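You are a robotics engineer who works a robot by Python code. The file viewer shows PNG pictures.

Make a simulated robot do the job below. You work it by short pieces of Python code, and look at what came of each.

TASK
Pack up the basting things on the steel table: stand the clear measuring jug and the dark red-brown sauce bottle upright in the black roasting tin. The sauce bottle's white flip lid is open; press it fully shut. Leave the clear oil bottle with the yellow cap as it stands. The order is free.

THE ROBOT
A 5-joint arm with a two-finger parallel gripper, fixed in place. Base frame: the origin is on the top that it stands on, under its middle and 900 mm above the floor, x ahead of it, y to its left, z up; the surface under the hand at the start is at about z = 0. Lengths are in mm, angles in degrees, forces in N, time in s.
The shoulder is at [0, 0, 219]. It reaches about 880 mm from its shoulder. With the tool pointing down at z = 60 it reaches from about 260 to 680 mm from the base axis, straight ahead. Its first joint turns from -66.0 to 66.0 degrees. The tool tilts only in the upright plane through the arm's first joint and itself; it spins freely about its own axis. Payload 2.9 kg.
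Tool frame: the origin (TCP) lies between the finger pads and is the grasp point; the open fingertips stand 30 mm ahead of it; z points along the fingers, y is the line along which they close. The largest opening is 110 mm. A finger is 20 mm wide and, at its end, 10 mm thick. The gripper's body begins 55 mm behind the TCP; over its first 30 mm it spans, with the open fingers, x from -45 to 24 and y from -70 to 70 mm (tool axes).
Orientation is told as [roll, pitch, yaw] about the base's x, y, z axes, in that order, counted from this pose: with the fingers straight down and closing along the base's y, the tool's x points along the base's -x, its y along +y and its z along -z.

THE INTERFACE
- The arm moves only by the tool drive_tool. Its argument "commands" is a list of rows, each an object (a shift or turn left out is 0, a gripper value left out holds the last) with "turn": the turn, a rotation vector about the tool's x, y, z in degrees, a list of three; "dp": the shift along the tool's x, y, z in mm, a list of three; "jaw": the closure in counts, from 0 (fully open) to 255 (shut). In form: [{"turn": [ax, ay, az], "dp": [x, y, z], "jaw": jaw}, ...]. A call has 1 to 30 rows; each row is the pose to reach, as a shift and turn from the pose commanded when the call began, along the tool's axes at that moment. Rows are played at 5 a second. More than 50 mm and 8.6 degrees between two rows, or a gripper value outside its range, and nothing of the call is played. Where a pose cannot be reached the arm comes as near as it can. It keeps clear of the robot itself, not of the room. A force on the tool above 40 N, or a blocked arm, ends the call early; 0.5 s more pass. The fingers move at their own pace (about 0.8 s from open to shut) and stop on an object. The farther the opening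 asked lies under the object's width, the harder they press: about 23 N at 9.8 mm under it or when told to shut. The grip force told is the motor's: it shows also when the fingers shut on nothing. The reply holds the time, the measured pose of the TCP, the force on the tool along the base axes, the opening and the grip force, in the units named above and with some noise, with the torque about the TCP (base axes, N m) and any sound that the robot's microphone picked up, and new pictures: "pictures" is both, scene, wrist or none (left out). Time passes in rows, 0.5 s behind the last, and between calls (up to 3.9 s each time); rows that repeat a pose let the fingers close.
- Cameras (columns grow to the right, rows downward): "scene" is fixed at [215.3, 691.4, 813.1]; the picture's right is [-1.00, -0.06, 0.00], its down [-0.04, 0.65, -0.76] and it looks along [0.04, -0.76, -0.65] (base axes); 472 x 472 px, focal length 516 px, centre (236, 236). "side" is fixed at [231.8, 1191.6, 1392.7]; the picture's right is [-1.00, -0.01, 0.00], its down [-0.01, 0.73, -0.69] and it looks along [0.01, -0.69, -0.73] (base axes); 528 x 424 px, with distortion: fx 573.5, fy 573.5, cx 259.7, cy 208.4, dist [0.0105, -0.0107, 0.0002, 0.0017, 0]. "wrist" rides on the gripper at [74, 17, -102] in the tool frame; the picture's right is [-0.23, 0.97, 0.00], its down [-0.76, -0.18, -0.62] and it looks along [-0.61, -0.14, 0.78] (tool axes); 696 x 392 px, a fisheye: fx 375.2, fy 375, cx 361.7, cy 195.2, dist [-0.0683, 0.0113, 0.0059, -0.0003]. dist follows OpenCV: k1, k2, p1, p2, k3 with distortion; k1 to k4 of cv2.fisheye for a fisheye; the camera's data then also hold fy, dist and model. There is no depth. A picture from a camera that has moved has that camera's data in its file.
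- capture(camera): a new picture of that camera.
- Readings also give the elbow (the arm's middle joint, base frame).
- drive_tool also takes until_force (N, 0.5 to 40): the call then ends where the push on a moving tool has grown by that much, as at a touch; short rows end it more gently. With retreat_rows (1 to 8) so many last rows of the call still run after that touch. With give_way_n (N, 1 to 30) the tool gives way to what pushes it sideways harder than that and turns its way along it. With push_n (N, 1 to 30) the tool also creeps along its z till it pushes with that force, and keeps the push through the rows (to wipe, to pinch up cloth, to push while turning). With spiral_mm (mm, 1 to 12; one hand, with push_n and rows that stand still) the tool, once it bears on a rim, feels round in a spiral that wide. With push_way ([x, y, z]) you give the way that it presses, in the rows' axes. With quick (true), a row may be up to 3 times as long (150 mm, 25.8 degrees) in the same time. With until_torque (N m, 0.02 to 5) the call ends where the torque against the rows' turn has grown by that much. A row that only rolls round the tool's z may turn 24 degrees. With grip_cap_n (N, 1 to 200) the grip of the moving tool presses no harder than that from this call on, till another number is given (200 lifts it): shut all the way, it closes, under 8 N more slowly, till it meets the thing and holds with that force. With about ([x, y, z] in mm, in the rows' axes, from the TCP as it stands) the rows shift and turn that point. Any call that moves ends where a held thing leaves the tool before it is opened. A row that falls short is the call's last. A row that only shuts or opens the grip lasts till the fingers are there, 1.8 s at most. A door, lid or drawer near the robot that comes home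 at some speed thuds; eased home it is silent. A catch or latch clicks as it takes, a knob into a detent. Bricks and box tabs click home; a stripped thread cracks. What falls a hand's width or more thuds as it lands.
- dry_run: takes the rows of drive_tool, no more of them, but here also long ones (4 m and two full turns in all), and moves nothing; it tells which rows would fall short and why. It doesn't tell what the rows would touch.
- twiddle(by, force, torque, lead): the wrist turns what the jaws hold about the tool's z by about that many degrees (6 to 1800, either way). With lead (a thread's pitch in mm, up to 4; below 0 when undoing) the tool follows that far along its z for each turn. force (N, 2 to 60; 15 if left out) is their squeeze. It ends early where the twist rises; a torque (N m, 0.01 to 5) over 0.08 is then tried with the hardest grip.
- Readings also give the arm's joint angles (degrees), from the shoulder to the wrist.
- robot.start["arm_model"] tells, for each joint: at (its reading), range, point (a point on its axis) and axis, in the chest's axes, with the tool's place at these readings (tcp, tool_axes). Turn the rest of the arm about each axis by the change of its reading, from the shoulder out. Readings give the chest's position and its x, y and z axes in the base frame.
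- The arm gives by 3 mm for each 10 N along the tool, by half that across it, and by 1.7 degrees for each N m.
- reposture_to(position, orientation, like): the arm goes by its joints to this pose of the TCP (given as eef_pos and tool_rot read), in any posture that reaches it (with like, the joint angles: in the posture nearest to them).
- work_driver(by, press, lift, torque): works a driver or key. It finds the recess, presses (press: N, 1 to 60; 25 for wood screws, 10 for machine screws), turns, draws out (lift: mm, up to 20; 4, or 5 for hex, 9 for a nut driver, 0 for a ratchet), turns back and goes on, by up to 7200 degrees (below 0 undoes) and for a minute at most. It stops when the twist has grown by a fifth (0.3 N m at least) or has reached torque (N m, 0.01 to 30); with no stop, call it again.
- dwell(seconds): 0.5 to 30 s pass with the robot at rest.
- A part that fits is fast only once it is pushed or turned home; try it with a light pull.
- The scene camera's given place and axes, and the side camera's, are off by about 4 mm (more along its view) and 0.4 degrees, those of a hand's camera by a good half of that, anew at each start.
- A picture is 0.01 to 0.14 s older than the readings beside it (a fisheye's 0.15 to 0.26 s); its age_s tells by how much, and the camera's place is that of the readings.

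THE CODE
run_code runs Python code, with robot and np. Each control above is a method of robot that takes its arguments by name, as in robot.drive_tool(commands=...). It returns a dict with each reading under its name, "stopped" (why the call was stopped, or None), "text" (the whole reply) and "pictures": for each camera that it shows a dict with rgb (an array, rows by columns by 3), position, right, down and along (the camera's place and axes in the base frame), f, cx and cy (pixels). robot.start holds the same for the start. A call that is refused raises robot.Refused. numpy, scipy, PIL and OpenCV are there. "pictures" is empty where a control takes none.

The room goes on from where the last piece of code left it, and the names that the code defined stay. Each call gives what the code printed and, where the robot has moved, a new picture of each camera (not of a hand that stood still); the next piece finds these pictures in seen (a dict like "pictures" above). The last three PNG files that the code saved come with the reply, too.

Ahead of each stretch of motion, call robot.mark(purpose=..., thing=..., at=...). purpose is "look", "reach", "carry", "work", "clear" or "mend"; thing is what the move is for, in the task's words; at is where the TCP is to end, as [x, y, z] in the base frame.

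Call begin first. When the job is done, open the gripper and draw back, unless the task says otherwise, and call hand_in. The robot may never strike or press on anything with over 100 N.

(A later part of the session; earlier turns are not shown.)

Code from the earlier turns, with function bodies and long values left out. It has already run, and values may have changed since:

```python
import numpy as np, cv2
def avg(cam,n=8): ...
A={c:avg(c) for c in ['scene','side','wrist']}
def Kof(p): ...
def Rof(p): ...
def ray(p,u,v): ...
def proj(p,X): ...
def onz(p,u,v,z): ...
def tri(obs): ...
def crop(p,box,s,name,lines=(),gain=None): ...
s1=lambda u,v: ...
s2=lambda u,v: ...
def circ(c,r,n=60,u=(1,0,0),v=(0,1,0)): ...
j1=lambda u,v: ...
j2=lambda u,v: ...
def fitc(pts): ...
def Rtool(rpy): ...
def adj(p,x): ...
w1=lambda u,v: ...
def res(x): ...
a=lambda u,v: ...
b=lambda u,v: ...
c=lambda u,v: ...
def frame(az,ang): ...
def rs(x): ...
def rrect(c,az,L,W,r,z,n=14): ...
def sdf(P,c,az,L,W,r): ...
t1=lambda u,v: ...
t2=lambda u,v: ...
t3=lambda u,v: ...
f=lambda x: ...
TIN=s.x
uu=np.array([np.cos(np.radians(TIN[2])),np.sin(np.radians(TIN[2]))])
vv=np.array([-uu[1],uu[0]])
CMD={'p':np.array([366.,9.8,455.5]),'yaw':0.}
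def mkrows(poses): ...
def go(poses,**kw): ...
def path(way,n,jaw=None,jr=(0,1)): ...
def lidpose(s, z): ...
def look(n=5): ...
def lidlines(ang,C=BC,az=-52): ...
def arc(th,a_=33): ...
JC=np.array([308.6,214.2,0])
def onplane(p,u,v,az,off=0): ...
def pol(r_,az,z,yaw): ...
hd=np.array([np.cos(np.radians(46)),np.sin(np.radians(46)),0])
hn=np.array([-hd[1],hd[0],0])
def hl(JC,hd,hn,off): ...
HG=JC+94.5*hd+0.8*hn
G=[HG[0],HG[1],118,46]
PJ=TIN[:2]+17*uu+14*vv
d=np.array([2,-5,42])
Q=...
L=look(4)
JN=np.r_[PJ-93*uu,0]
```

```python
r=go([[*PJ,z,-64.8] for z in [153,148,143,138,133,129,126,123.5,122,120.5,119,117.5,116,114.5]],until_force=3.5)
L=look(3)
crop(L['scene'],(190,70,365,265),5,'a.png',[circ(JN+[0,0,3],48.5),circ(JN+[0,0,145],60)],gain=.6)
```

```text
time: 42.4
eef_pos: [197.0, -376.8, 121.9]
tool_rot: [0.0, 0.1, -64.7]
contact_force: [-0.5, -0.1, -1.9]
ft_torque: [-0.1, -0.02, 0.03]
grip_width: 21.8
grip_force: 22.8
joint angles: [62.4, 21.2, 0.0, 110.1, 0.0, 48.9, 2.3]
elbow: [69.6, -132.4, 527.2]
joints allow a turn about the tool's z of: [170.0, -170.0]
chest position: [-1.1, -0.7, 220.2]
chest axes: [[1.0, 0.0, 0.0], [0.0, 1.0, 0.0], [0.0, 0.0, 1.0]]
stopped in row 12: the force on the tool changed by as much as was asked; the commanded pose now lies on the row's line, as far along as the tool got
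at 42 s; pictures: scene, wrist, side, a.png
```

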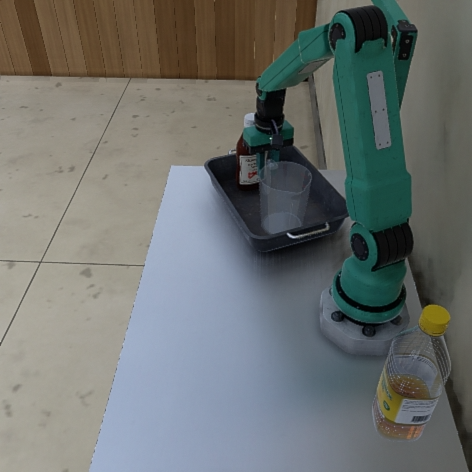

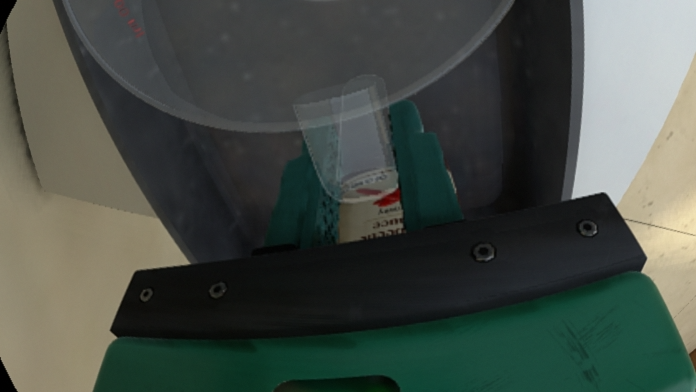

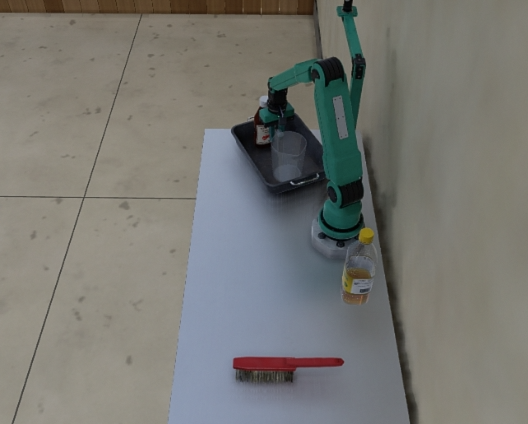

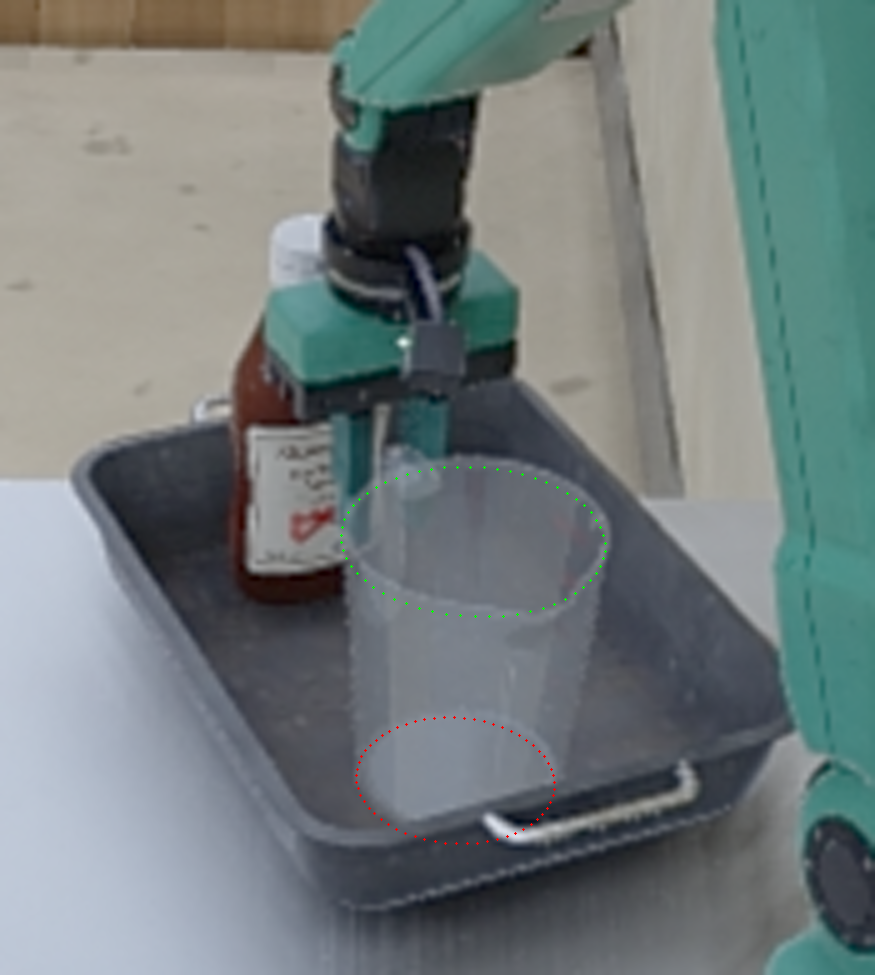

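```python
p=CMD['p'].copy();y=CMD['yaw']
E=pol(405,-42,335,-46)
robot.mark(purpose='clear',thing='clear measuring jug',at=[float(x) for x in E[:3]])
Q=[[p[0],p[1],p[2]-1.4,y,255],[p[0],p[1],p[2]-1.4,y,135]]
Q+=list(path([[p[0],p[1],185,y],[p[0]+1,p[1]+3,235,y+.3],E],14,jaw=(135,0),jr=(.5,.95)))
r=go(Q)
L=look(10)
crop(L['scene'],(190,95,365,265),5.5,'a.png',[rrect(TIN[:2],*TIN[2:]),circ(JN+[0,0,3],48.5),circ(JN+[0,0,146],60)],gain=.6)
crop(L['scene'],(232,104,272,144),20,'b.png')
print(np.abs(L['scene']['rgb'][300:445,370:455]-A['scene']['rgb'][300:445,370:455]).mean())
```

```text
max step 31.6 3.6
time: 46.6
eef_pos: [300.2, -269.1, 336.4]
tool_rot: [0.0, -0.2, -46.3]
contact_force: [1.0, -0.7, 0.1]
ft_torque: [0.0, 0.01, -0.02]
grip_width: 109.9
grip_force: 0.0
joint angles: [41.9, 5.7, 0.0, 92.1, 0.0, 81.9, 4.4]
elbow: [46.5, -39.4, 554.2]
joints allow a turn about the tool's z of: [160.0, -170.0]
chest position: [-1.1, -0.7, 220.2]
chest axes: [[1.0, 0.0, 0.0], [0.0, 1.0, 0.0], [0.0, 0.0, 1.0]]
1.39326707234618
at 47 s; pictures: scene, wrist, side, a.png, b.png
```

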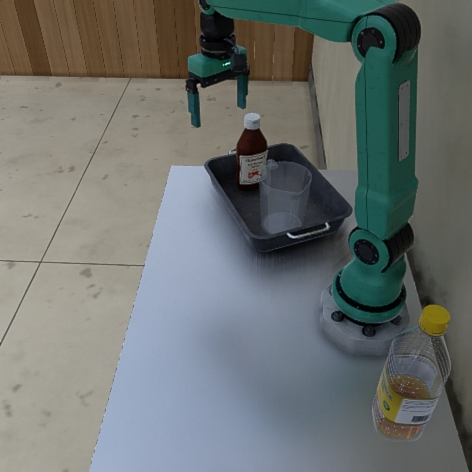

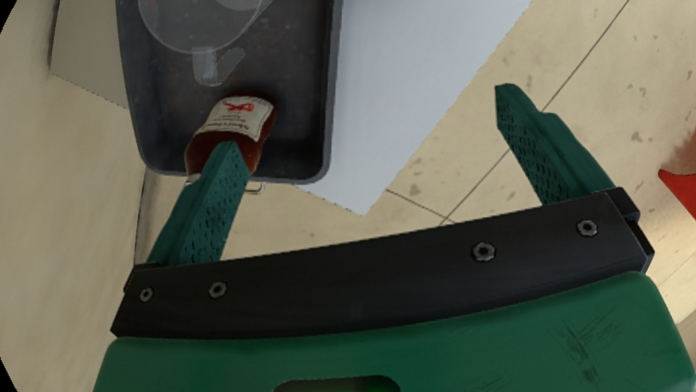

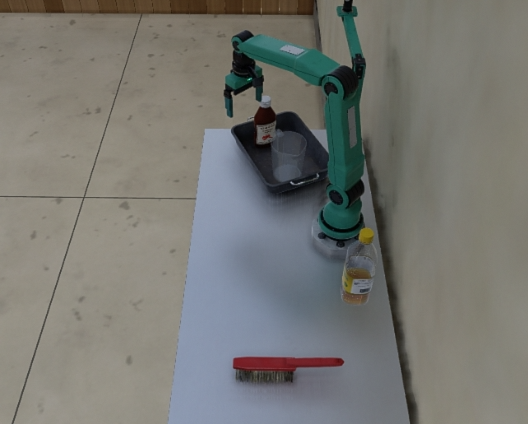

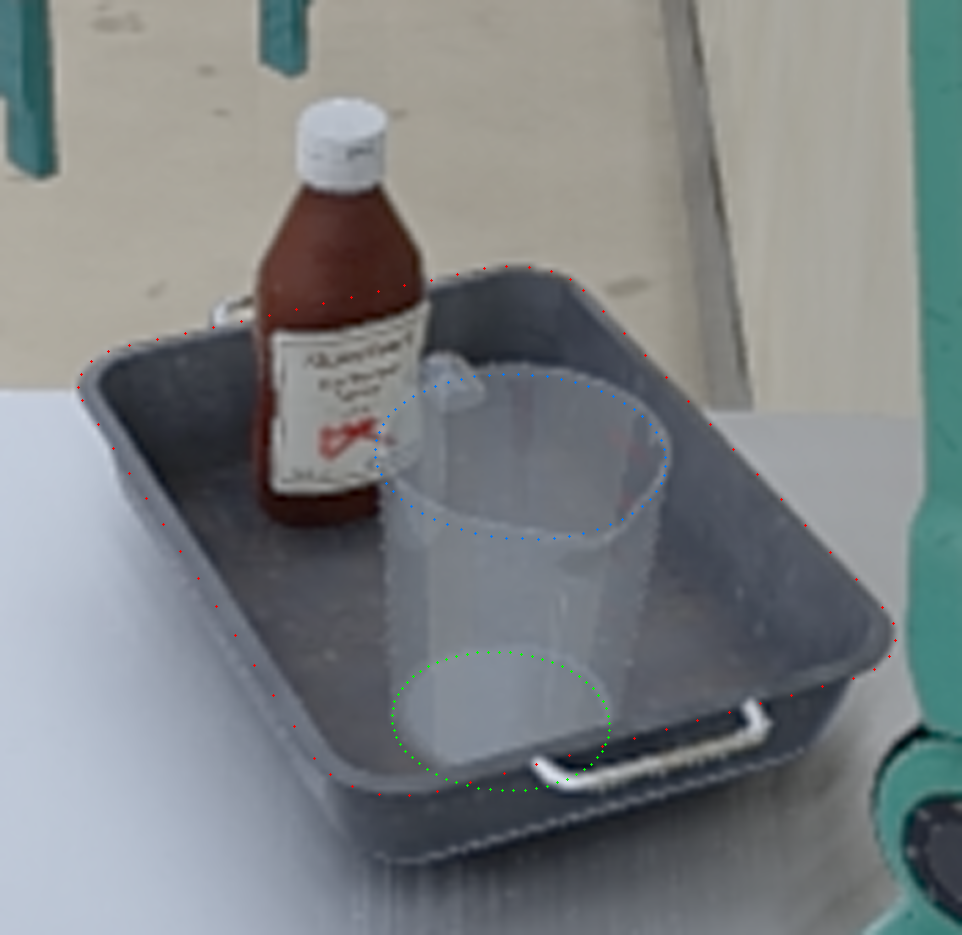

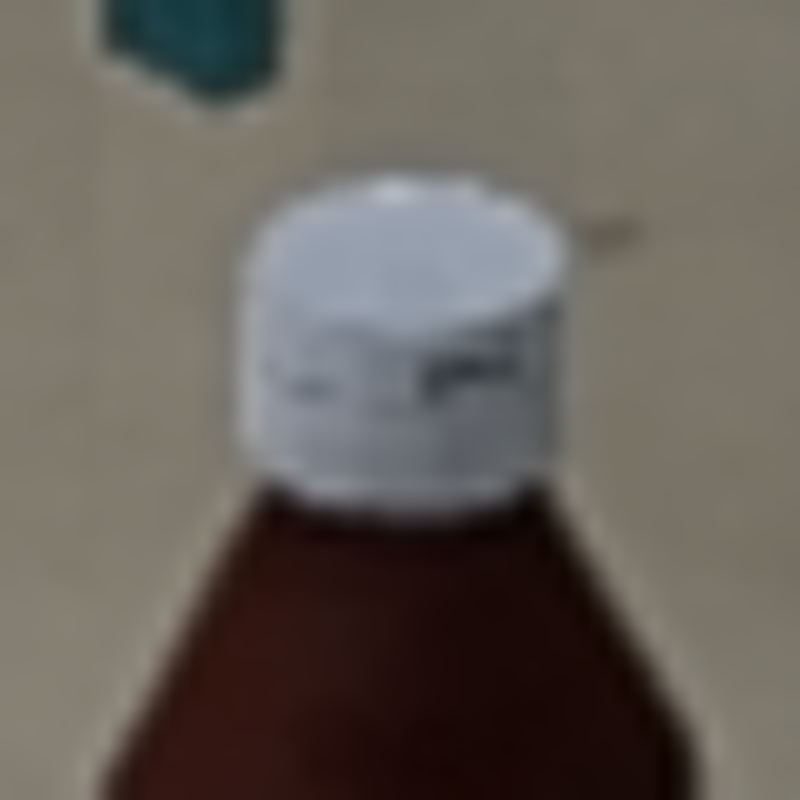

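Request:
hand_in()

```text
Handed in.
```

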